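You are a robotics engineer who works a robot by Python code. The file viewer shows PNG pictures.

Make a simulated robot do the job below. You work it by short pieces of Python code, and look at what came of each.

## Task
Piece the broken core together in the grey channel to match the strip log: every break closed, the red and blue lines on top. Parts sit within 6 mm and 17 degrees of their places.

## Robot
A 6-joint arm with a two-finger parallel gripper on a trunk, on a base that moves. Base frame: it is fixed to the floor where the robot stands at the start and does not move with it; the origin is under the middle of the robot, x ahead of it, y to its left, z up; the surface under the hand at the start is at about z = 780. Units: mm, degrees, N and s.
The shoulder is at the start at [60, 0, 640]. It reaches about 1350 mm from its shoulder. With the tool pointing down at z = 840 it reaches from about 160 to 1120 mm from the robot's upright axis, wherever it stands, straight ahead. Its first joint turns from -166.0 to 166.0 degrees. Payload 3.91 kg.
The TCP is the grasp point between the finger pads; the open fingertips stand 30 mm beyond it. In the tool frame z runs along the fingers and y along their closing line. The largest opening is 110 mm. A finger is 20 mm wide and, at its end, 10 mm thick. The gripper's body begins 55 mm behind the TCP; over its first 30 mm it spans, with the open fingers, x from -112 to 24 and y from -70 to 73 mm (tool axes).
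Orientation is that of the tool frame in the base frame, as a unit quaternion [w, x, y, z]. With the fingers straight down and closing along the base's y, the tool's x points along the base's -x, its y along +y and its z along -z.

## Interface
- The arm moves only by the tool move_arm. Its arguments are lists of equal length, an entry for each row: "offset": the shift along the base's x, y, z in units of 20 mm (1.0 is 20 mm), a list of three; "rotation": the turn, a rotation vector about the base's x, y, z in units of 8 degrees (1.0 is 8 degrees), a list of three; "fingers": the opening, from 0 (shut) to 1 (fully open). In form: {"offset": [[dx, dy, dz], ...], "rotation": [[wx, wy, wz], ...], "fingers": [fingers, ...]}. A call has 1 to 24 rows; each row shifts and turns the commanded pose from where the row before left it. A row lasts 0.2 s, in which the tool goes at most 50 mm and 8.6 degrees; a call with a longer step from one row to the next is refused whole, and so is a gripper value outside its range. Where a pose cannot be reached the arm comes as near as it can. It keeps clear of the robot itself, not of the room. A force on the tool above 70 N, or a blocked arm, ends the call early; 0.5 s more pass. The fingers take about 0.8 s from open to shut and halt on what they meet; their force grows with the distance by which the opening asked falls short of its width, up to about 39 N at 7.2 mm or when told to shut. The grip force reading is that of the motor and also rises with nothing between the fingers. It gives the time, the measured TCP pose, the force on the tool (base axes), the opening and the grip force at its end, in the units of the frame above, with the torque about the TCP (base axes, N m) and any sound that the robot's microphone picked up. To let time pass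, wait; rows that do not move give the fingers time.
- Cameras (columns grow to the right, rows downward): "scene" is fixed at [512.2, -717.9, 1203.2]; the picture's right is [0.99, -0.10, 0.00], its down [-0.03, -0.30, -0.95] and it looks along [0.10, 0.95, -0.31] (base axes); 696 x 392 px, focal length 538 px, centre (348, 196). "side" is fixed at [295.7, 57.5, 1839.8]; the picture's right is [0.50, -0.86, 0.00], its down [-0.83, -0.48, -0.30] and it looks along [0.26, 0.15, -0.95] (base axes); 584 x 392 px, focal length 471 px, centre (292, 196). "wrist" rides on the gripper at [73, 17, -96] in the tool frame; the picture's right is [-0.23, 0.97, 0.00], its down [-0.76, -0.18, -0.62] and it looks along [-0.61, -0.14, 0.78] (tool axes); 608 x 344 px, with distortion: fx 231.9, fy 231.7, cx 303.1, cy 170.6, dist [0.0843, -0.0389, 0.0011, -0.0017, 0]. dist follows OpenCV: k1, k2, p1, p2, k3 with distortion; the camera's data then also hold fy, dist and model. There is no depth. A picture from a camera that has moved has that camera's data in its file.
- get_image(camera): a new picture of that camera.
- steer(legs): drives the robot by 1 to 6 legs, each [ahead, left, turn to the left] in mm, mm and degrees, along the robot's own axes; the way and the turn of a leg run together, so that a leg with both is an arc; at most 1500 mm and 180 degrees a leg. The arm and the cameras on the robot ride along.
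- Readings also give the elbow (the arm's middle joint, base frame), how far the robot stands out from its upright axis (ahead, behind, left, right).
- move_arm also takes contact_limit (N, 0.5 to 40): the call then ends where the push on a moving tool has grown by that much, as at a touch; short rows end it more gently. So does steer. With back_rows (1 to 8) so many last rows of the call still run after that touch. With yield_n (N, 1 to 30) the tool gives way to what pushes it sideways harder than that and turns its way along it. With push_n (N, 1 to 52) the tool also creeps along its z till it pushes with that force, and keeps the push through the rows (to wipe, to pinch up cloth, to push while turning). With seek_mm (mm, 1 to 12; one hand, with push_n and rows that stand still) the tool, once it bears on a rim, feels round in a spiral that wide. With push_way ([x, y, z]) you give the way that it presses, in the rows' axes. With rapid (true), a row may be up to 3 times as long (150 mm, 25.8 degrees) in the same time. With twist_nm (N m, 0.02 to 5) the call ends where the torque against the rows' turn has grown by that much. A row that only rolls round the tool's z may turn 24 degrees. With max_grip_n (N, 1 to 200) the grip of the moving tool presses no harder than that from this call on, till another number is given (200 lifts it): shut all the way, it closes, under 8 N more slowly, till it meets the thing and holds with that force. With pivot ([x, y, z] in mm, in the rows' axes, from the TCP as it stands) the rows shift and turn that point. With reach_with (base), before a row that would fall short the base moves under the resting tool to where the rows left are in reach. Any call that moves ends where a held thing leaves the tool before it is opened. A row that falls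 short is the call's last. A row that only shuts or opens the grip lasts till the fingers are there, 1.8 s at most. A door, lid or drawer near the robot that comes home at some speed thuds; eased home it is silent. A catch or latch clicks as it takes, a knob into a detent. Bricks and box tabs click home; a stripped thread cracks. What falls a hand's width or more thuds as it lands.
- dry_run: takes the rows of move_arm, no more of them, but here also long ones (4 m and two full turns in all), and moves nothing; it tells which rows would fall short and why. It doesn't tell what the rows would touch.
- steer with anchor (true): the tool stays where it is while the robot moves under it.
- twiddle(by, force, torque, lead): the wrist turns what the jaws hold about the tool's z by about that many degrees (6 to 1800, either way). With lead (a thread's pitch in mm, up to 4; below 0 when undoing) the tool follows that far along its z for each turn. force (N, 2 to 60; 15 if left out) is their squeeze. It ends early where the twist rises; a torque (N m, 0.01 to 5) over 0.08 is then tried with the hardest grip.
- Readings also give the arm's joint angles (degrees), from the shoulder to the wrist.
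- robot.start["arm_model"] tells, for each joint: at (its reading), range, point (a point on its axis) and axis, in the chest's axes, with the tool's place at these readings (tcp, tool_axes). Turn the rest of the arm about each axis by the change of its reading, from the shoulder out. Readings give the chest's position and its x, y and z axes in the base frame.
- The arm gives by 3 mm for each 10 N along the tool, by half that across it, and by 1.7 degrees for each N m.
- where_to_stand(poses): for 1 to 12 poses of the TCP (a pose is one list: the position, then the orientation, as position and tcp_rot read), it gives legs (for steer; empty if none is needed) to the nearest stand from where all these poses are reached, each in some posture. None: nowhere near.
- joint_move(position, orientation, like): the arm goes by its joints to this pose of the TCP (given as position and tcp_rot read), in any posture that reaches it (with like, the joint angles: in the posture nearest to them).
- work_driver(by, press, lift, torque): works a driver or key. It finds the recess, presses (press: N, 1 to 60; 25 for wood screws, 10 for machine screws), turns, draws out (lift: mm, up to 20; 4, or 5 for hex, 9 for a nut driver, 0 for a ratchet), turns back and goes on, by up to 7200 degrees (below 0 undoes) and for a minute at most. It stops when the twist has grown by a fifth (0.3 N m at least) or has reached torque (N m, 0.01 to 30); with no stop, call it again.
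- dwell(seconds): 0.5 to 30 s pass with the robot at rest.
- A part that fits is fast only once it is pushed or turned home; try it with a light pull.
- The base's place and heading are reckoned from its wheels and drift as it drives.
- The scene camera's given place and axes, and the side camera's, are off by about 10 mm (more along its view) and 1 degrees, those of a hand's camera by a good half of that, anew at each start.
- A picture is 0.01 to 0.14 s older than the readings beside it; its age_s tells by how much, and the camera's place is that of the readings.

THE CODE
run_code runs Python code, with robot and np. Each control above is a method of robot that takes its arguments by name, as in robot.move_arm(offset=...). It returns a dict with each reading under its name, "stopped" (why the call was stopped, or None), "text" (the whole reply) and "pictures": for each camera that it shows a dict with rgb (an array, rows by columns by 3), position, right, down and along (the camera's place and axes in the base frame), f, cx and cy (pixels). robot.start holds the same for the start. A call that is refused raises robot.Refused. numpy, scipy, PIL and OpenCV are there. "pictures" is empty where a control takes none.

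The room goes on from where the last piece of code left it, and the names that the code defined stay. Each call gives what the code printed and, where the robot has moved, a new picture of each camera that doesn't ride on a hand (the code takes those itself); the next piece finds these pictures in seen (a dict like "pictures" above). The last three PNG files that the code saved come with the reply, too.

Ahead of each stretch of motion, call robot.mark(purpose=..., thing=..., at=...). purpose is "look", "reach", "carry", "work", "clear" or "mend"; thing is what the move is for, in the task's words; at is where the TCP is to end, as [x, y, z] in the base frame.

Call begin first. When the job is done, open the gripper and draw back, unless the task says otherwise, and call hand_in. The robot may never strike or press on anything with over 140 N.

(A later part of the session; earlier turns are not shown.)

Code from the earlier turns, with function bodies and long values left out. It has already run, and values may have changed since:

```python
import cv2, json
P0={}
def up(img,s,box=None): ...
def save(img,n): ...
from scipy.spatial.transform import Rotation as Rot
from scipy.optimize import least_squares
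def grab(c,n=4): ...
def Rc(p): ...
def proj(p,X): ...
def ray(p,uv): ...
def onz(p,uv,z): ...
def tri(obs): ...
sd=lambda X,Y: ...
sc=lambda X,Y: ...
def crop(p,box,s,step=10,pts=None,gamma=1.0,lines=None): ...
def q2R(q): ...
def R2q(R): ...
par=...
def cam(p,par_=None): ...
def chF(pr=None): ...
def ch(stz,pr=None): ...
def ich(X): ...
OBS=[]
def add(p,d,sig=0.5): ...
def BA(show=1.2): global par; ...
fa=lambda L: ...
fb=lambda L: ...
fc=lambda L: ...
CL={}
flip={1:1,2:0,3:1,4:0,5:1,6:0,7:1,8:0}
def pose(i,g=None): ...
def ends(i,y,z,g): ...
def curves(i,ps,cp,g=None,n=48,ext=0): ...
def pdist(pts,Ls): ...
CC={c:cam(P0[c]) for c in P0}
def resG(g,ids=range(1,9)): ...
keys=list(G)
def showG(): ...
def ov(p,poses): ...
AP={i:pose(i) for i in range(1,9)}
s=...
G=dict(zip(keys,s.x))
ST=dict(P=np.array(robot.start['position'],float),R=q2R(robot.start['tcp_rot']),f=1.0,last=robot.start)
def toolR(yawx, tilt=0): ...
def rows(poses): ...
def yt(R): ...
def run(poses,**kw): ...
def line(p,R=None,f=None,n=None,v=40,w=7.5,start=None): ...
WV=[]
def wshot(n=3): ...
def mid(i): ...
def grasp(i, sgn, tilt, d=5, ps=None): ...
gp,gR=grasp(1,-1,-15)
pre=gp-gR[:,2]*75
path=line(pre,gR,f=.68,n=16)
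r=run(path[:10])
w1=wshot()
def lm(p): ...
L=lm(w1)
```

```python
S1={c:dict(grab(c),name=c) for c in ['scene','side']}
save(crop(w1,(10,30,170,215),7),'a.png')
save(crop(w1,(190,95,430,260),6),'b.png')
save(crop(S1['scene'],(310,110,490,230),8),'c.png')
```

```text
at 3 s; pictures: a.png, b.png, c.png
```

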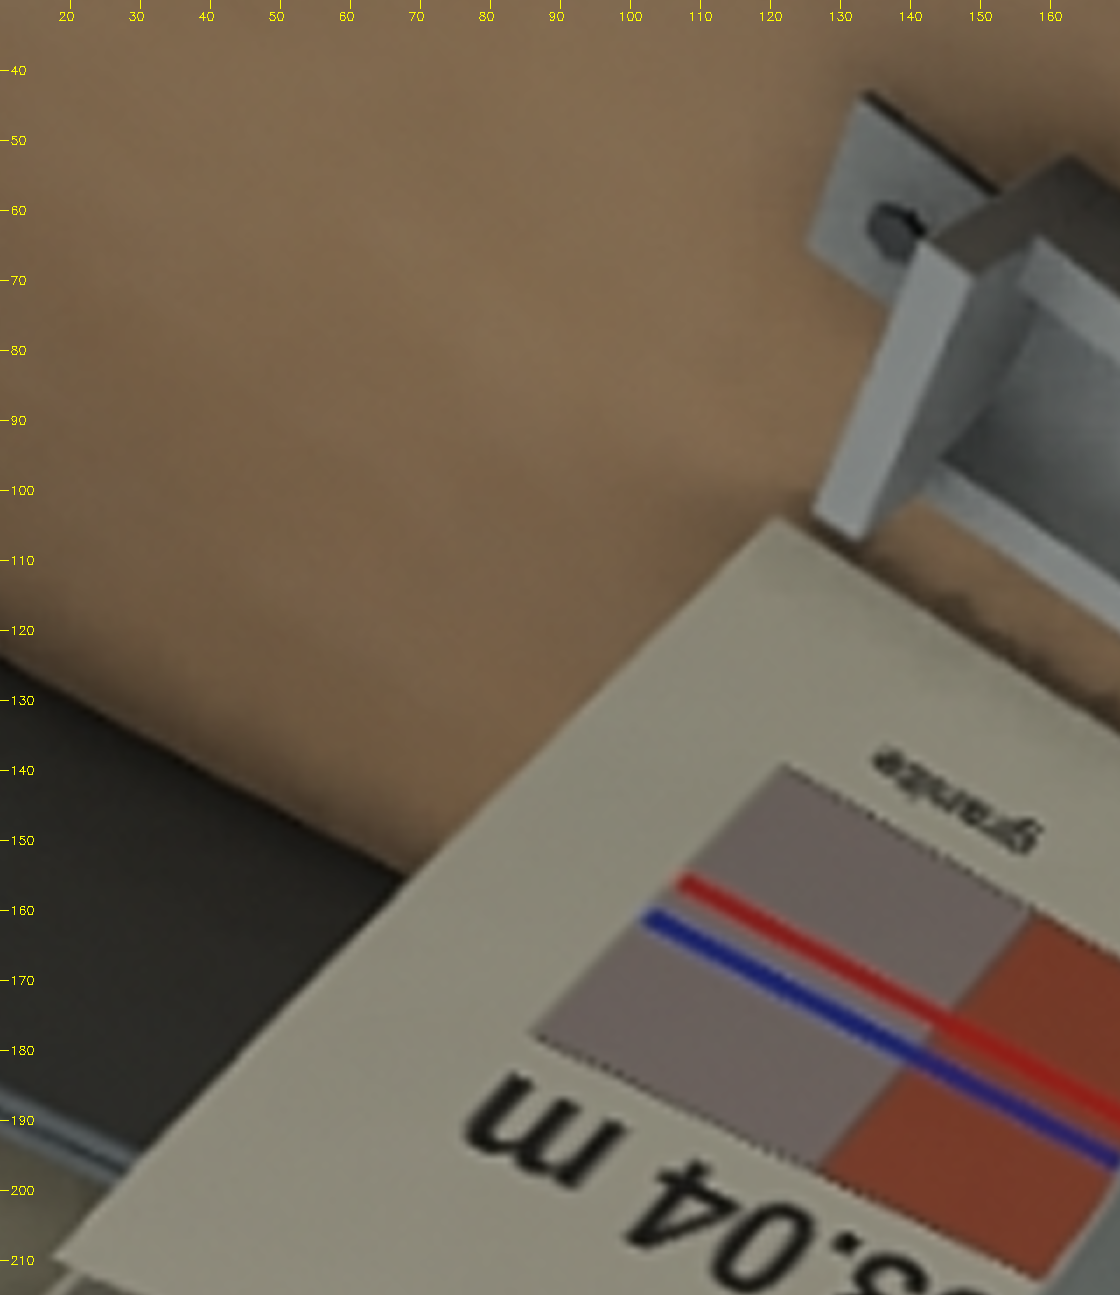

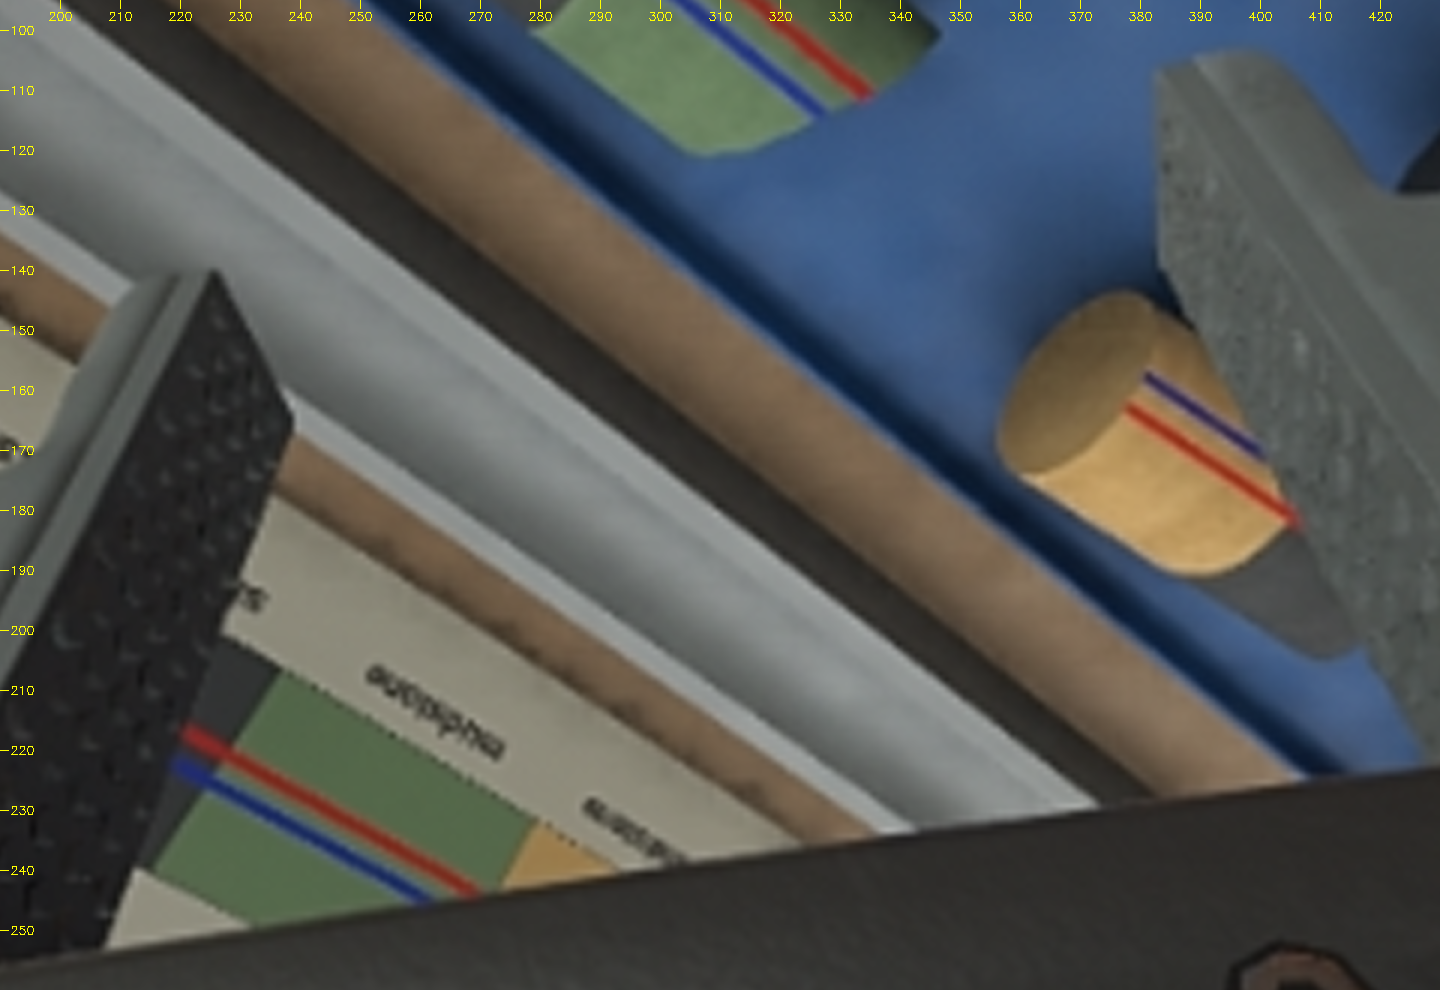

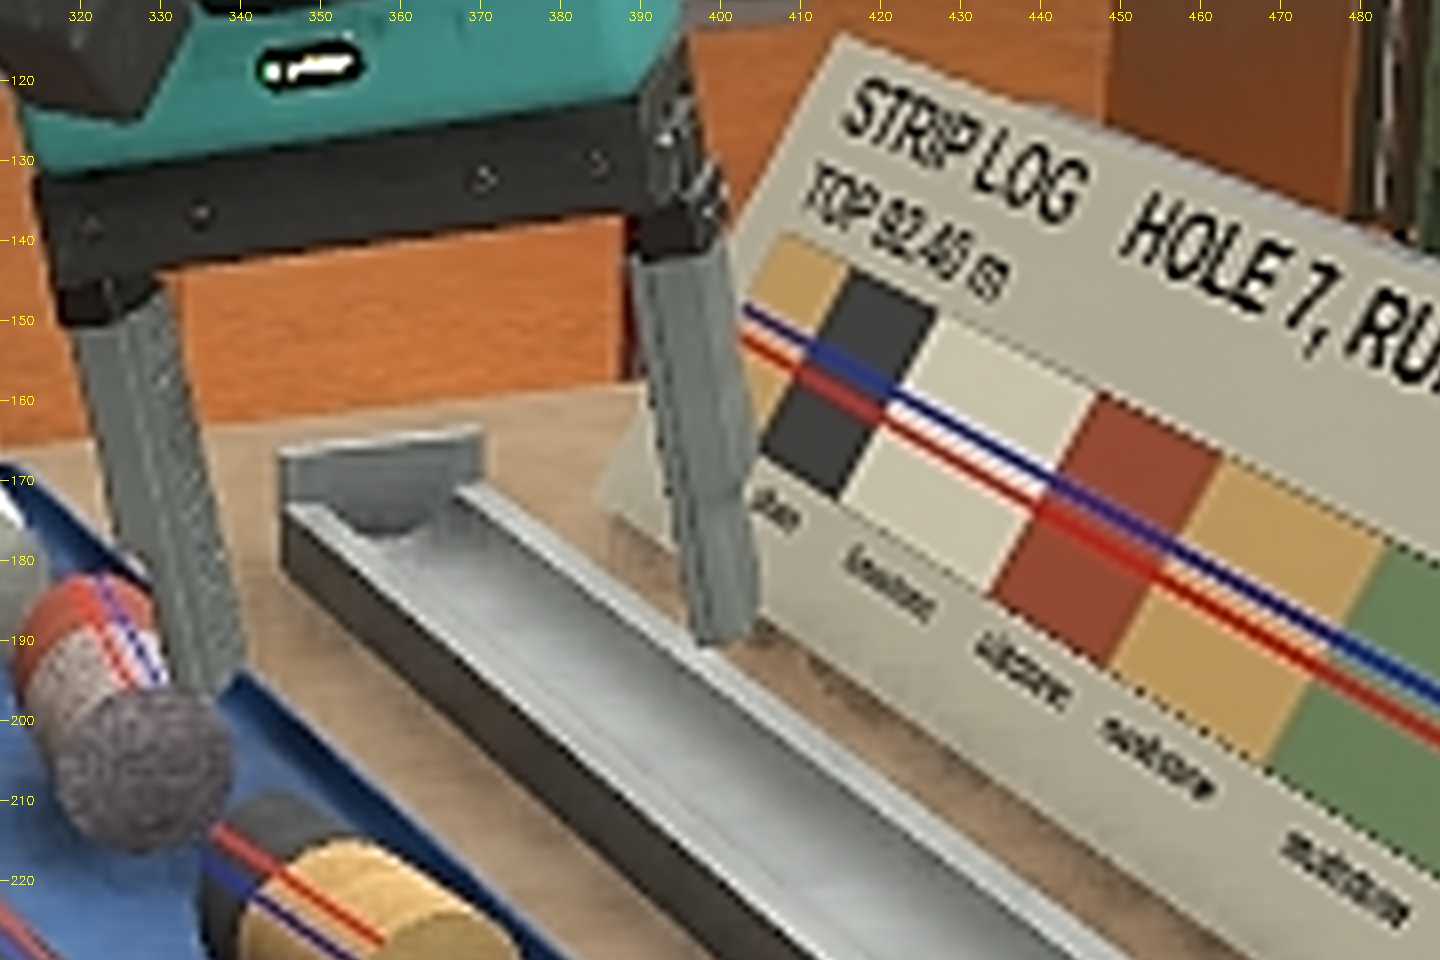

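```python
add(w1,{'L+e,-W,0':(162.8,52),'L+e,-W,H':(141.8,64.3),'L,-W,H':(148.9,69.5),'L+e,W,H':(125.9,103.2),'L,W,H':(132.6,107.6),'L,-W,h':(158.2,63.6),'L,-w,h':(155.2,70.7),'L,w,h':(144.2,95.4),'L,W,h':(141.5,101),
'sR,tB,zB':(121,103.6),'sR,tT,zT':(17.3,209.4),'s9,tb,zb':(121.8,139),'s9,tt,zt':(85.5,177.8),'s8,tb,zb':(157.7,160.2),'s8,tt,zt':(126.7,197.3),'s6,tb,zb':(236.8,206.4),'s6,tt,zt':(214.8,240.6),'s5,tb,zb':(279.2,231.5)})
add(S1['scene'],{'sL,tT,zT':(415,114.3),'s1,tt,zt':(416.5,143.3),'s2,tt,zt':(427.3,148.6),'s3,tt,zt':(447.3,159),'s4,tt,zt':(462.8,167),'s5,tt,zt':(483.2,177.8),'s4,tb,zb':(448.2,193.8),'s5,tb,zb':(467.7,205.8)})
def addf(p,w,L,sig=1.):
    for (x,sg),uv in L.items(): OBS.append((p,w['tcp']+w['R']@np.array([x,sg*w['w']/2,30]),np.array(uv),sig))
addf(w1,w1,{(10,1):(382.5,106),(-10,1):(383,138),(10,-1):(225.5,139.7),(-10,-1):(239.2,165.5)})
addf(S1['scene'],w1,{(10,-1):(397,190.8),(-10,1):(340.7,194)})
BA()
CC={c:cam(P0[c]) for c in P0}
s=least_squares(lambda x:resG(dict(zip(keys,x))),[G[k] for k in keys],loss='soft_l1',f_scale=.7,x_scale=[.03 if k[0] in 'pq' else 1 for k in keys],max_nfev=15)
G=dict(zip(keys,s.x)); showG()
gp,gR=grasp(1,-1,-15)
r=run(line(gp-gR[:,2]*70,gR,f=.66,n=6))
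w2=wshot(); S2={c:dict(grab(c),name=c) for c in ['scene','side']}
L=lm(w2)
save(crop(w2,(0,0,608,344),2.7,step=20,pts=L.values(),lines=ov(w2,{i:pose(i) for i in range(1,9)})),'a.png')
save(crop(w2,(0,0,260,270),5),'b.png')
```

```text
x0 677.0±2.2, y0 588.5±4.2, z0 777.0±1.5, yaw -77.0±0.2, L 656.4±3.8, W 34.0±0.3, w 22.5±0.4, H 39.2±0.6, h 21.9±0.6, e 7.5±0.3, sL -24.7±1.1, sR 682.0±3.9, tB 83.4±0.9, zB 3.9±0.9, tT 169.4±1.2, zT 152.4±1.1, tb 103.8±0.7, zb 40.7±0.7, tt 135.8±0.9, zt 96.8±0.9, s0 4.9±1.0, s1 56.3±1.1, s2 115.9±1.2, s3 213.0±1.6, s4 280.0±1.9, s5 360.1±2.3, s6 459.5±2.8, s7 522.1±3.1, s8 601.0±3.5, s9 652.1±3.7, sidex 0.9±5.5, sidey -3.2±6.1, sidez 0.1±5.1, sidea 0.5±0.3, sideb 0.5±0.3, sidec 0.0±0.2, scenex 3.4±1.9, sceney -2.3±1.0, scenez -6.9±3.8, scenea -1.9±0.1, sceneb -0.0±0.1, scenec 1.0±0.2, wristx -0.2±0.5, wristy -0.6±0.5, wristz 10.7±0.8, wrista -0.0±0.2, wristb 0.1±0.1, wristc 0.0±0.1
rms 0.5959545152363486
scene [ 657.2 -207.3 1054.7] [1.52 0.16]
wrist [ 637.2 -207.3 1054.7] [2.03 0.91]
wrist [ 657.2 -207.3 1054.7] [1.86 1.84]
wrist [ 637.2 -317.3 1054.7] [2.96 0.11]
wrist [ 657.2 -317.3 1054.7] [3.26 1.28]
wrist [579.13  31.9  934.26] [-2.85 -0.96]
wrist [585.95  50.66 935.58] [-2.69 -0.55]
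wrist [660.39   1.33 949.22] [-1.43 -1.8 ]
wrist [667.2   20.09 950.55] [-1.21 -0.71]
scene [585.95  50.66 935.58] [ 1.51 -2.12]
r 24.10 la 9.3 zc 805.6
1 [617.6  216.82 805.56] [ 348.64 -141.73   28.58] yaw 112.3 roll -44.8 a 50.2 b 31.2 p -0.44 q -0.05 layer 59.9 log 59.5
2 [484.74 360.32 805.56] [ 178.87 -238.78   28.58] yaw -79.9 roll 44.4 a 28.7 b 42.1 p 0.27 q -0.34 layer 99.6 log 97.1
3 [533.6  556.58 805.56] [  -1.31 -146.89   28.58] yaw 97.6 roll 64.6 a 57.6 b 33.9 p -0.14 q -0.52 layer 62.5 log 67.0
4 [568.04  27.38 805.56] [ 522.02 -232.76   28.58] yaw -67.7 roll -31.7 a 28.6 b 48.1 p -0.49 q -0.25 layer 82.9 log 80.1
5 [443.77 513.48 805.56] [  20.41 -244.13   28.58] yaw 95.2 roll -15.5 a 34.8 b 50.7 p 0.49 q -0.06 layer 98.9 log 99.3
6 [667.14  32.15 805.56] [ 539.73 -135.14   28.58] yaw -71.7 roll 30.6 a 48.1 b 29.2 p 0.06 q -0.30 layer 60.2 log 62.6
7 [531.61 179.4  805.56] [ 365.7  -233.94   28.58] yaw 109.8 roll 15.3 a 31.0 b 44.1 p -0.31 q -0.43 layer 77.0 log 78.9
8 [577.22 387.24 805.56] [ 173.51 -142.61   28.58] yaw -84.0 roll 0.4 a 32.9 b 53.2 p 0.00 q 0.00 layer 53.2 log 51.1
t 5.4 pos [597.1, 200.6, 897.9] err [-1.37  1.91  0.58] ypr [-67.64  -0.06  14.98] F [-0.6, 1.3, 0.0] w 72.0 gf 0.1 {}
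at 5 s; pictures: scene, side, a.png, b.png
```

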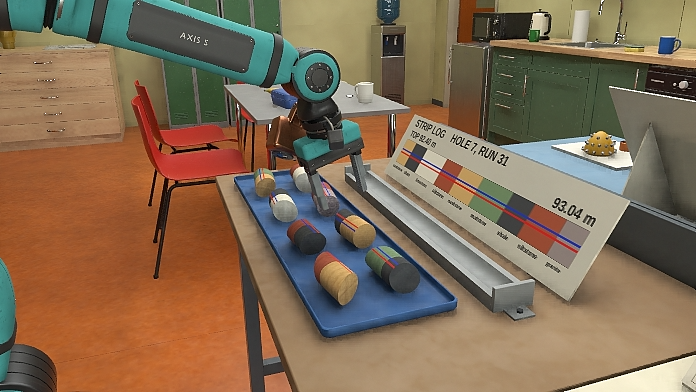

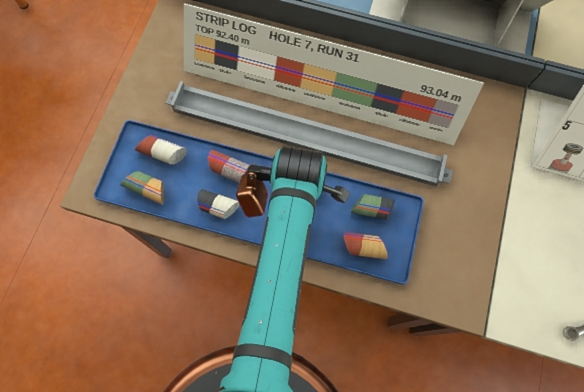

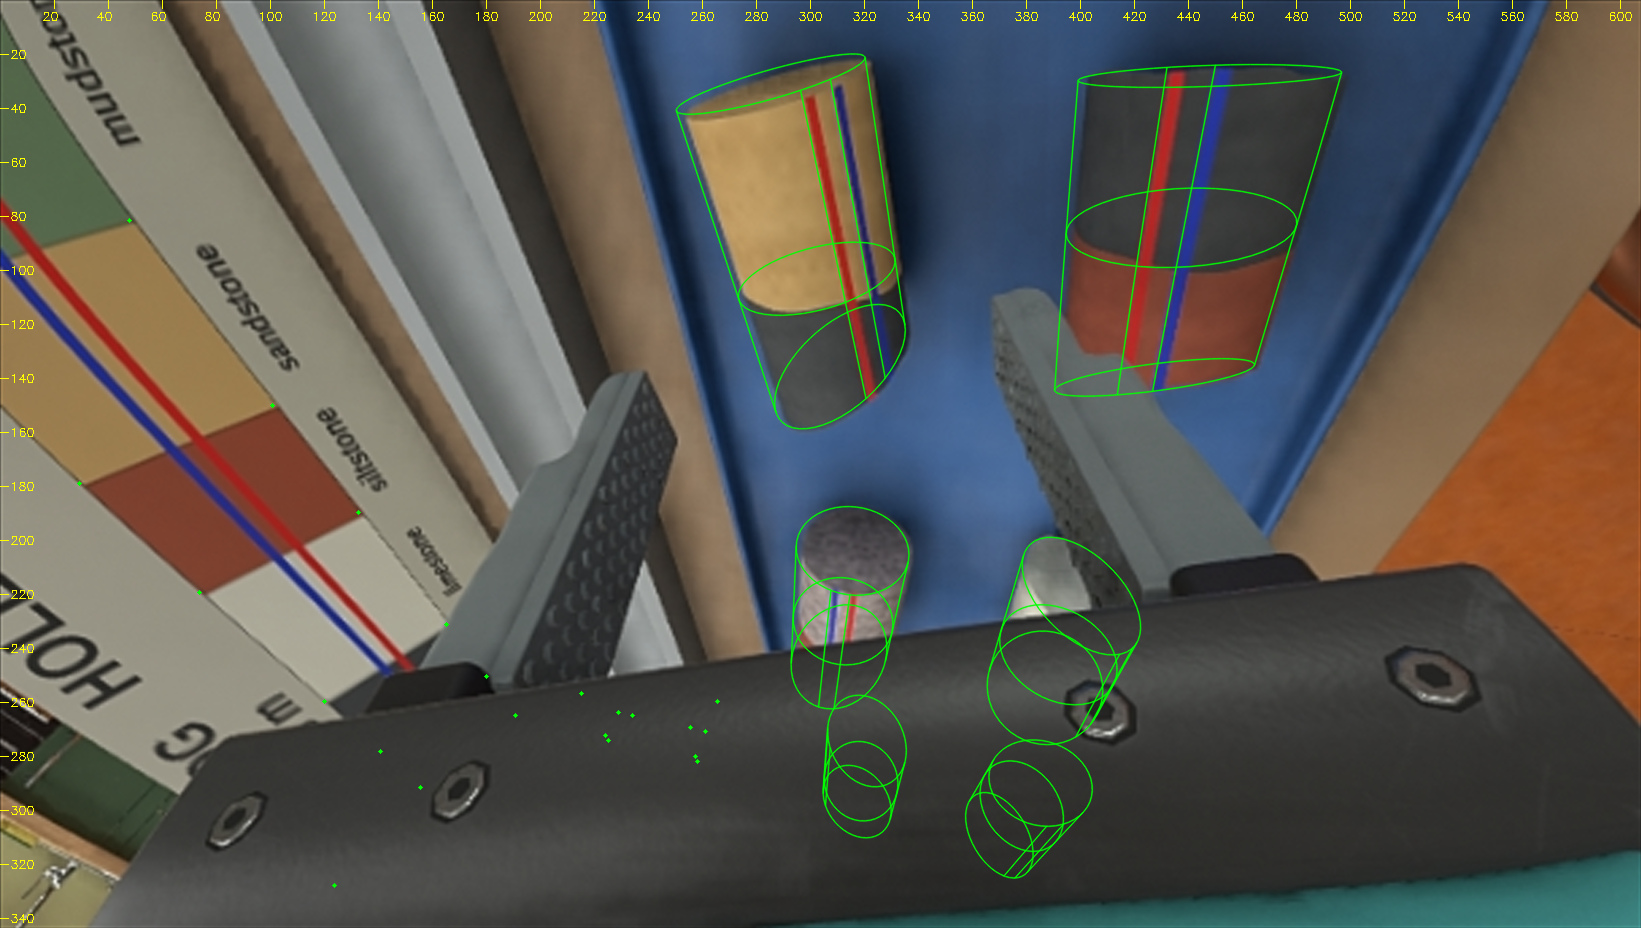

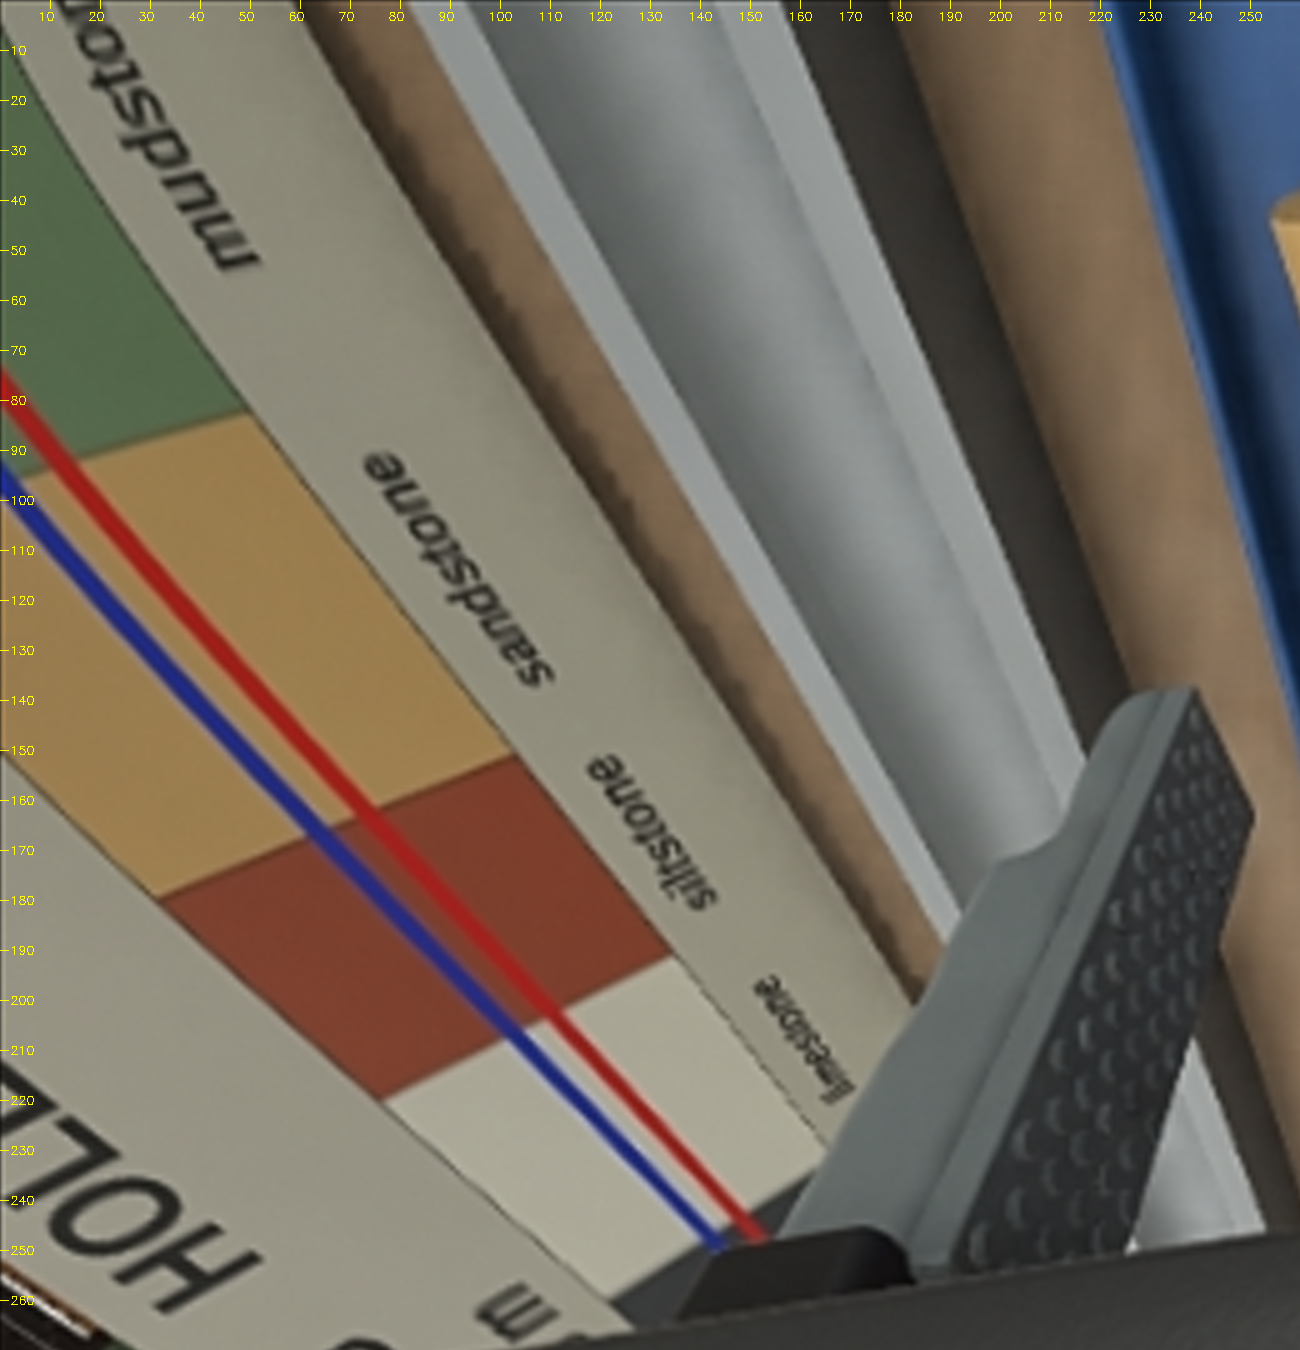

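```python
for w in [P0['wrist'],w1,w2]:
    print((w['position']-w['tcp'])@w['R'], Rot.from_matrix(w['R'].T@Rc(w)).as_rotvec(degrees=True))
print(ST['last']['text'])
r=robot.get_image(camera='wrist'); print(r.keys(), r['pictures']['wrist']['position'], w2['position'])
for w in [P0['wrist'],w1,w2]:
    ww=w.get('w',110)
    print([proj(cam(w),w['tcp']+w['R']@np.array([x,sg*ww/2,30]))[0] for sg in (1,-1) for x in (10,-10)])
save(crop(w2,(220,0,420,180),7),'a.png')
```

```text
[ 75.2  15.1 -96. ] [-27.39 -34.53  98.64]
[ 73.54  17.5  -96.56] [-27.32 -34.48  98.64]
[ 71.59  18.58 -96.19] [-27.46 -34.53  98.57]
clock: 5.4
position: [597.1, 200.6, 897.9]
tcp_rot: [-0.108, 0.824, -0.552, 0.073]
wrist_force: [-0.6, 1.3, 0.0]
wrist_torque: [-0.01, 0.02, 0.02]
grip_width: 72.0
gripper_force: 0.1
joint angles: [-20.4, -5.9, 0.0, 115.1, 0.5, 55.7, -92.3]
elbow: [47.9, -4.4, 1233.8]
joints allow a turn about the tool's z of: [260.0, -80.0]
robot x, y, heading: [1.8, -1.2, -0.1]
stands out: [649.0, 305.0, 305.0, 305.0]
chest position: [61.1, 0.3, 639.5]
chest axes: [[1.0, 0.0, -0.0024], [0.0, 1.0, -0.0005], [0.0024, 0.0005, 1.0]]
dict_keys(['stopped', 'text', 'taken', 'pictures']) [584.7 118.2 986.1] [584.7 118.2 986.1]
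[array([406.73, 102.21]), array([404.86, 135.34]), array([211.16, 143.31]), array([226.06, 169.48])]
[array([379.65, 105.04]), array([380.31, 137.45]), array([224.07, 137.9 ]), array([237.99, 164.79])]
[array([361.5 , 105.25]), array([363.78, 137.59]), array([233.55, 132.38]), array([246.85, 160.15])]
at 5 s; pictures: a.png
```

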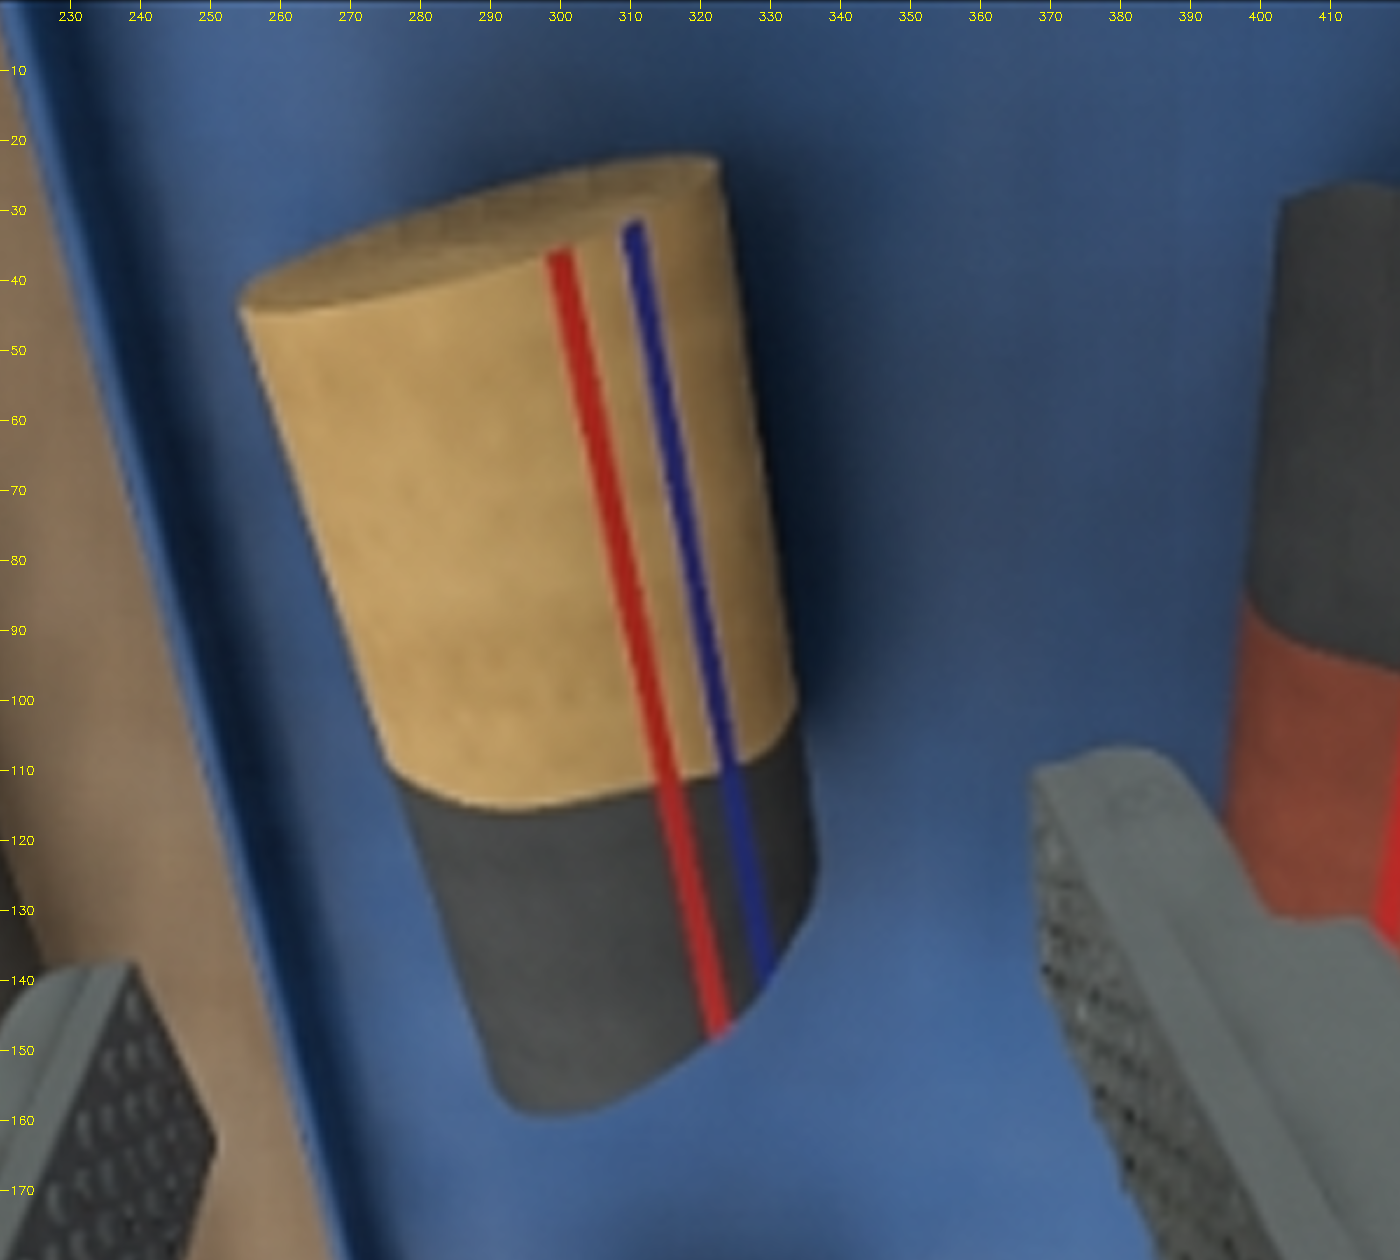

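```python
from scipy.ndimage import map_coordinates, gaussian_filter
add(w2,{'s5,tb,zb':(49.6,82.4),'s4,tb,zb':(102.8,150.5),'s4,tt,zt':(31.6,180),'s3,tb,zb':(134.6,190.8),'s3,tt,zt':(76,220.2),'s2,tt,zt':(121.8,260.2)})
P0['wrist']['w']=110.
X=dict(par); X.update(G)
MR=P0['wrist']['R'].T@Rc(P0['wrist']); MP=np.array([73,17,-96.])
PRIOR={}
for c,(a,b) in dict(side=(8,.8),scene=(8,1.2),wrist=(4,.5)).items():
    for k,sg in zip('xyzabc',[a,a,a*1.8,b,b,b]): PRIOR[c+k]=(0,sg)
PRIOR['z0']=(780,8)
for k in ['dcx','dcy']: X[k]=0.;PRIOR[k]=(0,.7)
X['df']=0.;PRIOR['df']=(0,.7)
X['fw']=10.;PRIOR['fw']=(10,.3);X['fo']=0.;PRIOR['fo']=(0,.5)
NV=[0]
def reg(w):
    if 'id' in w: return
    w['id']=f'v{NV[0]}_'; NV[0]+=1
    for k,sg in zip('xyzabc',[1,1,.6,.15,.15,.15]): X[w['id']+k]=0.; PRIOR[w['id']+k]=(0,sg)
def rv(a): return cv2.Rodrigues(np.radians(np.array(a,float)))[0]
def tool(w,g=None):
    g=X if g is None else g; n=w['id']
    return w['tcp']+np.array([g[n+k] for k in 'xyz']), rv([g[n+k] for k in 'abc'])@w['R']
def cam(p,g=None):
    g=X if g is None else g
    n=p['name']; d=np.array([g[n+k] for k in 'xyz']); w=[g[n+k] for k in 'abc']; q=dict(p)
    if n=='wrist':
        T,Rt=tool(p,g); R=Rt@MR; pos=T+Rt@MP
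        q['cx']=p['cx']+g['dcx'];q['cy']=p['cy']+g['dcy'];q['f']=p['f']+g['df'];q['fy']=p['fy']+g['df']
    else: R=Rc(p); pos=p['position']
    q['position']=pos+R@d; q['right'],q['down'],q['along']=(R@rv(w)).T; return q
class Rec(dict):
    def __init__(s,d): super().__init__(d); s.used=set()
    def __getitem__(s,k): v=super().__getitem__(k); s.used.add(k); return v
    def get(s,k,d=None): return s[k] if k in s else d
GR={}
def solve(free=None,groups=None,it=5,c=2.):
    gs=[GR[k] for k in (groups or GR)]; deps=[]
    for f in gs:
        rc=Rec(X); f(rc); deps.append([k for k in rc.used if free is None or k in free])
    ks=sorted({k for d in deps for k in d}); ix={k:i for i,k in enumerate(ks)}
    for _ in range(it):
        H=np.eye(len(ks))*1e-4; b=np.zeros(len(ks))
        for f,d in zip(gs,deps):
            if not d: continue
            r0=f(X); J=np.zeros((len(r0),len(d)))
            for j,k in enumerate(d):
                v=X[k]; X[k]=v+1e-3; J[:,j]=(f(X)-r0)/1e-3; X[k]=v
            wt=1/(1+(r0/c)**2); I=[ix[k] for k in d]
            H[np.ix_(I,I)]+=J.T@(J*wt[:,None]); b[I]-=J.T@(r0*wt)
        for k in ks:
            if k in PRIOR: m,sg=PRIOR[k]; H[ix[k],ix[k]]+=1/sg**2; b[ix[k]]-=(X[k]-m)/sg**2
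        dx=np.linalg.solve(H,b)
        for k in ks: X[k]+=dx[ix[k]]
    return dict(zip(ks,np.sqrt(np.diag(np.linalg.inv(H)))))
def ptgroup(name,p,d,sig=.5):
    cs=[compile(k,'','eval') for k in d]; uv=np.array(list(d.values()),float)
    GR[name]=lambda g:((proj(cam(p,g),ch([eval(k,{},g) for k in cs],g))-uv)/sig).ravel()
def fingroup(name,p,w,d,sig=.5):
    uv=np.array(list(d.values()),float)
    def f(g):
        T,R=tool(w,g); return ((proj(cam(p,g),T+np.array([[x/10*g['fw'],sg*(w['w']/2+g['fo']),30] for x,sg in d])@R.T)-uv)/sig).ravel()
    GR[name]=f
w0=P0['wrist']
for w in (w0,w1,w2): reg(w)
by={}
for p,k,uv,sg in OBS:
    if isinstance(k,str): by.setdefault(id(p),(p,{}))[1][k]=uv
for j,(p,d) in enumerate(by.values()): ptgroup(f'pt{j}',p,d,.35)
fingroup('f0',w0,w0,{(10,1):(404.7,101.3),(-10,1):(403,133.5),(10,-1):(208.2,143.2),(-10,-1):(222.8,168.2)})
fingroup('f1',w1,w1,{(10,1):(382.5,106),(-10,1):(383,138),(10,-1):(225.5,139.7),(-10,-1):(239.2,165.5)})
fingroup('f2',w2,w2,{(10,1):(367.2,109.5),(-10,1):(368.3,140.5),(10,-1):(238.8,137.2),(-10,-1):(251.2,163.2)})
fingroup('fs0',P0['scene'],w0,{(10,1):(414.3,161.6),(-10,1):(432.7,160.5)},.8)
fingroup('fs1',S1['scene'],w1,{(10,-1):(397,190.8)},.8)
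par=X; G=X
def gmask(w):
    m=np.zeros(w['rgb'].shape[:2],np.uint8); c=cam(w); T,R=tool(w); h=w['w']/2
    for sg in (1,-1):
        for (y0,y1,z0,z1,xx) in [(0,10.5,0,30,10),(0,16,-45,9,10),(-1,19,-60,-40,12)]:
            P=np.array([[x,sg*(h+y),z] for x in(-xx,xx) for y in(y0,y1) for z in(z0,z1)])
            cv2.fillConvexPoly(m,cv2.convexHull(np.round(proj(c,T+P@R.T)).astype(np.int32)),1)
    cv2.fillPoly(m,[np.array([(30,344),(80,272),(545,207),(608,268),(608,344)])],1)
    return cv2.dilate(m,np.ones((7,7),np.uint8))
def ppts(i,ps,cp,kind,u,g):
    o,R=ps; r=g['r']; th=u.copy()
    c=(cp-o)@R; t0=np.arctan2(c[1],c[2]); dt=np.arccos(min(1,r/np.hypot(c[1],c[2]))); la=np.radians(g['la'])
    th=np.select([kind==3,kind==4,kind==5,kind==6],[t0+dt,t0-dt,-la,la],u)
    y=r*np.sin(th);z=r*np.cos(th);a,b=ends(i,y,z,g)
    x=np.select([kind==0,kind==1,kind==2],[a,b,0*a],a+(b-a)*u)
    return o+np.c_[x,y,z]@R.T,np.c_[0*y,y,z]@R.T/r
def inside(i,ps,P,m=0):
    o,R=ps; q=(P-o)@R; a,b=ends(i,q[...,1],q[...,2],X)
    return (np.hypot(q[...,1],q[...,2])<X['r']+m)&(q[...,0]>a-m)&(q[...,0]<b+m)
def inchan(P):
    q=ich(P); s,t,z=q[...,0],np.abs(q[...,1]),q[...,2]
    return (t<X['W']+1)&(s>-8)&(s<X['L']+8)&(((z<X['h']+1)&(t>X['w']))|((z<X['H']+1)&((s<0)|(s>X['L']))))
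def search(p,uv,nrm,rng,mode=None):
    if 'sm' not in p: p['sm']=gaussian_filter(p['rgb'].astype(float),(.5,.5,0))
    ts=np.arange(-rng-1,rng+1.01,.25); tg=nrm[:,::-1]*[1,-1]; prof=0
    for a in (-1,0,1):
        Q=uv[:,None]+ts[None,:,None]*nrm[:,None]+a*tg[:,None]-.5
        prof=prof+np.stack([map_coordinates(p['sm'][...,k],[Q[...,1],Q[...,0]],order=1,mode='nearest') for k in range(3)],-1)/3
    if mode is None:
        d=prof[:,4:]-prof[:,:-4]; tt=ts[2:-2]; Y=d@[.3,.59,.11]; sc=np.sqrt(Y**2+.15*((d-Y[...,None])**2).sum(-1))
        sc=gaussian_filter(sc,(0,1)); j=(sc*np.exp(-.5*(tt/rng/1.2)**2)).argmax(1); k=np.arange(len(j)); ok=(j>1)&(j<len(tt)-2)&(sc[k,j]>3.5)
        wv=np.clip(sc-.6*sc[k,j][:,None],0,None)*(np.abs(tt-tt[j][:,None])<1.6)
        return uv+((wv*tt).sum(1)/(wv.sum(1)+1e-9))[:,None]*nrm,ok
    sc=(prof[...,0]-prof[...,1] if mode=='red' else prof[...,2]-prof[...,1])/(prof.sum(-1)+30)
    lo=np.maximum(sc[:,:len(ts)//2].min(1),sc[:,len(ts)//2:].min(1)); hi=sc.max(1); wv=np.clip(sc-((lo+hi)/2)[:,None],0,None)
    return uv+((wv*ts).sum(1)/(wv.sum(1)+1e-9))[:,None]*nrm,(hi-lo>.04)&(wv[:,0]==0)&(wv[:,-1]==0)
def okpix(p,uv):
    Hh,Ww=p['rgb'].shape[:2]; ok=(uv[:,0]>4)&(uv[:,0]<Ww-4)&(uv[:,1]>4)&(uv[:,1]<Hh-4)
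    m=gmask(p) if p['name']=='wrist' else p.get('mask')
    if m is not None: ok&=m[np.clip(uv[:,1],0,Hh-1).astype(int),np.clip(uv[:,0],0,Ww-1).astype(int)]==0
    return ok
def occl(P,cp,PF,skip=None,chan=True):
    D=cp-P; D/=np.linalg.norm(D,axis=1)[:,None]; S=P[:,None]+D[:,None]*np.arange(3,260,2.5)[None,:,None]; o=np.zeros(len(P),bool)
    for j,pf in PF.items():
        if j!=skip: o|=inside(j,pf(X),S,1.).any(1)
    if chan: o|=inchan(S).any(1)
    return o
MEAS={}
def edgegroup(name,p,i,PF,rng=3,sig=.6,kinds=range(7)):
    pf=PF[i]; c=cam(p); ps=pf(X); cp=c['position']; GR.pop(name,None); MEAS.pop(name,None)
    if (ps[0]-cp)@c['along']<30: return
    sca=c['f']/((ps[0]-cp)@c['along']); n1=int(np.clip(150*sca/4,16,48)); n2=int(np.clip(80*sca/5,6,16))
    th=np.linspace(-np.pi,np.pi,n1,endpoint=False); fr=np.linspace(.08,.92,n2)
    kind=np.r_[np.repeat([0,1,2],n1),np.repeat([3,4,5,6],n2)]; u=np.r_[np.tile(th,3),np.tile(fr,4)]
    P,N=ppts(i,ps,cp,kind,u,X); D=cp-P; D/=np.linalg.norm(D,axis=1)[:,None]; fac=(D*N).sum(1)
    nA=ps[1]@np.array([-1,X.get(f'p{i-1}',0),X.get(f'q{i-1}',0)]); nB=ps[1]@np.array([1,-X.get(f'p{i}',0),-X.get(f'q{i}',0)])
    vis=np.select([kind==0,kind==1,kind==2,kind>=5],[(fac>.1)|(D@nA>.1),(fac>.1)|(D@nB>.1),fac>.25,fac>.3],True)
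    vis&=~((kind<3)&(np.abs(u)<.33)); vis&=np.isin(kind,list(kinds))
    uv=proj(c,P); vis&=okpix(p,uv)&~occl(P,cp,PF,i)
    if vis.sum()<4: return
    t=proj(c,ppts(i,ps,cp,kind,u+1e-3,X)[0])-uv; t/=np.linalg.norm(t,axis=1)[:,None]; nr=t[:,::-1]*[1,-1]
    m,ok=search(p,uv,nr,rng)
    for kk,md in ((5,'red'),(6,'blue')):
        s=kind==kk; m[s],ok[s]=search(p,uv[s],nr[s],rng+1.5*sca,md)
    s=vis&ok; kind,u,m,nr=kind[s],u[s],m[s],nr[s]
    if s.sum()<3: return
    sg=sig*np.where(kind==2,2.,1.)
    def f(g):
        c=cam(p,g); return ((proj(c,ppts(i,pf(g),c['position'],kind,u,g)[0])-m)*nr).sum(1)/sg
    GR[name]=f; MEAS[name]=(p,m)
CHL=[('0,-W,h','L,-W,h',60),('0,W,h','L,W,h',60),('0,w,h','L,w,h',60),('0,-W,0','L,-W,0',40),('0,-W,H','0,W,H',10),('-e,-W,H','-e,W,H',10),('L,-W,H','L,W,H',10),('L+e,-W,H','L+e,W,H',10)]
CHC=[(compile(a,'','eval'),compile(b,'','eval'),n) for a,b,n in CHL]
def chpts(g,e=0):
    out=[]
    for a,b,n in CHC:
        A=np.array(eval(a,{},g));B=np.array(eval(b,{},g)); out.append(A+((np.arange(n)+1)/(n+1)+e)[:,None]*(B-A))
    return ch(np.vstack(out),g)
def changroup(name,p,PF,rng=2,sig=.7):
    c=cam(p); P=chpts(X); uv=proj(c,P); D=P-c['position']; GR.pop(name,None); MEAS.pop(name,None)
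    vis=(D@c['along']/np.linalg.norm(D,axis=1)>.5)&okpix(p,uv)&~occl(P,c['position'],PF,chan=False)
    if ich(c['position'])[1]>-70: vis[180:220]=False
    t=proj(c,chpts(X,1e-3))-uv; t/=np.linalg.norm(t,axis=1)[:,None]; nr=t[:,::-1]*[1,-1]
    m,ok=search(p,uv,nr,rng); s=vis&ok
    if s.sum()<2: return
    m,nr=m[s],nr[s]
    GR[name]=lambda g:((proj(cam(p,g),chpts(g)[s])-m)*nr).sum(1)/sig; MEAS[name]=(p,m)
PF={i:(lambda g,i=i:pose(i,g)) for i in range(1,9)}
VIEWS={'sd0':(P0['side'],dict(PF)),'sc0':(P0['scene'],dict(PF)),'w0':(w0,dict(PF)),'w1':(w1,dict(PF)),'w2':(w2,dict(PF))}
def measure(n,rng=2):
    p,pf=VIEWS[n]
    for i in pf: edgegroup(f'{n}_p{i}',p,i,pf,rng)
    changroup(n+'_ch',p,pf,rng)
def showm(n,box=(0,0,608,280),s=2.7,wire=False,gamma=1.):
    p,pf=VIEWS[n]; pts=[q for k,(pp,m) in MEAS.items() if pp is p for q in m]
    return crop(p,box,s,step=20,pts=None if wire else pts,lines=ov(p,{i:f(X) for i,f in pf.items() if (f(X)[0]-cam(p)['position'])@cam(p)['along']>40}) if wire else None,gamma=gamma)
import time; t0=time.time()
solve()
for rng in (3.5,2.5,2):
    for n in VIEWS: measure(n,rng if n[0]=='w' else 1.5)
    SG=solve(it=4)
print(time.time()-t0)
def rep(ks): print(', '.join('%s %.2f±%.2f'%(k,X[k],SG.get(k,0)) for k in ks))
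rep([k for k in X if k not in keys]+['r','zc']); showG()
print({k:round(float(np.median(np.abs(f(X)))),2) for k,f in GR.items()})
save(showm('w1'),'a.png');save(showm('w2'),'b.png')
```

```text
2.642117977142334
x0 677.40±1.38, y0 581.53±2.34, z0 779.71±1.08, yaw -77.01±0.12, L 650.37±2.31, W 34.12±0.14, w 22.47±0.15, H 39.04±0.27, h 22.54±0.20, e 7.55±0.15, sL -24.76±0.72, sR 675.66±2.38, tB 82.56±0.58, zB 4.61±0.52, tT 167.32±0.80, zT 152.06±0.67, tb 102.82±0.44, zb 41.08±0.33, tt 134.40±0.54, zt 96.65±0.45, s0 4.51±0.66, s1 55.43±0.67, s2 114.52±0.72, s3 210.37±0.93, s4 277.05±1.12, s5 356.81±1.38, s6 455.10±1.71, s7 516.98±1.89, s8 595.44±2.14, s9 646.10±2.29, sidex -0.24±2.50, sidey -1.35±3.18, sidez 6.75±3.12, sidea 0.61±0.17, sideb 0.73±0.13, sidec 0.09±0.11, scenex 4.87±1.70, sceney 0.03±0.82, scenez 0.23±2.57, scenea -1.73±0.04, sceneb -0.01±0.11, scenec 0.88±0.09, wristx -0.83±0.34, wristy -1.46±0.29, wristz 8.92±0.78, wrista 0.02±0.13, wristb 0.04±0.11, wristc 0.12±0.08, dcx -0.00±0.32, dcy -0.47±0.40, df -0.04±0.46, fw 9.79±0.10, fo 0.69±0.23, v0_x -0.68±0.78, v0_y -0.41±0.87, v0_z -0.43±0.50, v0_a -0.09±0.11, v0_b 0.04±0.11, v0_c 0.04±0.10, v1_x 0.52±0.62, v1_y 0.40±0.63, v1_z 0.22±0.42, v1_a -0.05±0.10, v1_b 0.02±0.10, v1_c -0.01±0.09, v2_x 0.06±0.73, v2_y -0.00±0.81, v2_z 0.21±0.43, v2_a 0.07±0.10, v2_b 0.06±0.10, v2_c 0.05±0.09, r 23.73±0.09, zc 807.28±0.94
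r 23.73 la 9.1 zc 807.3
1 [619.1  213.15 807.28] [ 345.84 -139.63   27.56] yaw 112.3 roll -45.1 a 47.9 b 33.5 p -0.45 q -0.11 layer 61.8 log 59.1
2 [487.26 355.74 807.28] [ 177.26 -236.04   27.56] yaw -79.6 roll 46.1 a 28.4 b 40.8 p 0.30 q -0.35 layer 96.5 log 95.8
3 [535.54 550.24 807.28] [  -1.4  -145.26   27.56] yaw 97.8 roll 59.6 a 55.7 b 34.3 p -0.05 q -0.54 layer 61.1 log 66.7
4 [569.4   26.34 807.28] [ 516.7  -230.06   27.56] yaw -67.7 roll -30.2 a 26.9 b 47.7 p -0.50 q -0.24 layer 74.5 log 79.8
5 [446.39 507.64 807.28] [  20.07 -241.72   27.56] yaw 94.8 roll -15.3 a 26.8 b 51.7 p 0.50 q -0.10 layer 99.6 log 98.3
6 [667.43  30.6  807.28] [ 534.59 -133.58   27.56] yaw -71.8 roll 30.2 a 47.9 b 29.0 p 0.10 q -0.30 layer 61.5 log 61.9
7 [532.45 178.8  807.28] [ 359.83 -231.78   27.56] yaw 109.3 roll 15.3 a 32.5 b 41.7 p -0.30 q -0.44 layer 75.1 log 78.5
8 [578.6  381.85 807.28] [ 172.36 -141.16   27.56] yaw -83.7 roll 0.6 a 33.4 b 50.4 p 0.00 q 0.00 layer 50.4 log 50.7
{'pt0': 0.46, 'pt1': 0.48, 'pt2': 0.72, 'pt3': 0.46, 'pt4': 0.36, 'pt5': 0.32, 'f0': 0.29, 'f1': 0.27, 'f2': 0.23, 'fs0': 0.46, 'fs1': 0.36, 'sd0_p1': 0.19, 'sd0_p2': 0.2, 'sd0_p3': 0.32, 'sd0_p4': 0.39, 'sd0_p5': 0.31, 'sd0_p6': 0.25, 'sd0_p7': 0.2, 'sd0_p8': 0.27, 'sd0_ch': 0.12, 'sc0_p1': 0.15, 'sc0_p2': 0.18, 'sc0_p3': 0.19, 'sc0_p4': 0.23, 'sc0_p5': 0.84, 'sc0_p6': 0.25, 'sc0_p7': 0.24, 'sc0_p8': 0.31, 'sc0_ch': 0.05, 'w0_p6': 0.09, 'w0_ch': 0.1, 'w1_p1': 0.13, 'w1_p2': 0.24, 'w1_p4': 0.08, 'w1_p6': 0.12, 'w1_p7': 0.16, 'w1_ch': 0.07, 'w2_p1': 0.12, 'w2_p2': 0.16, 'w2_p7': 0.12, 'w2_p8': 0.28, 'w2_ch': 0.09}
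at 5 s; pictures: a.png, b.png
```

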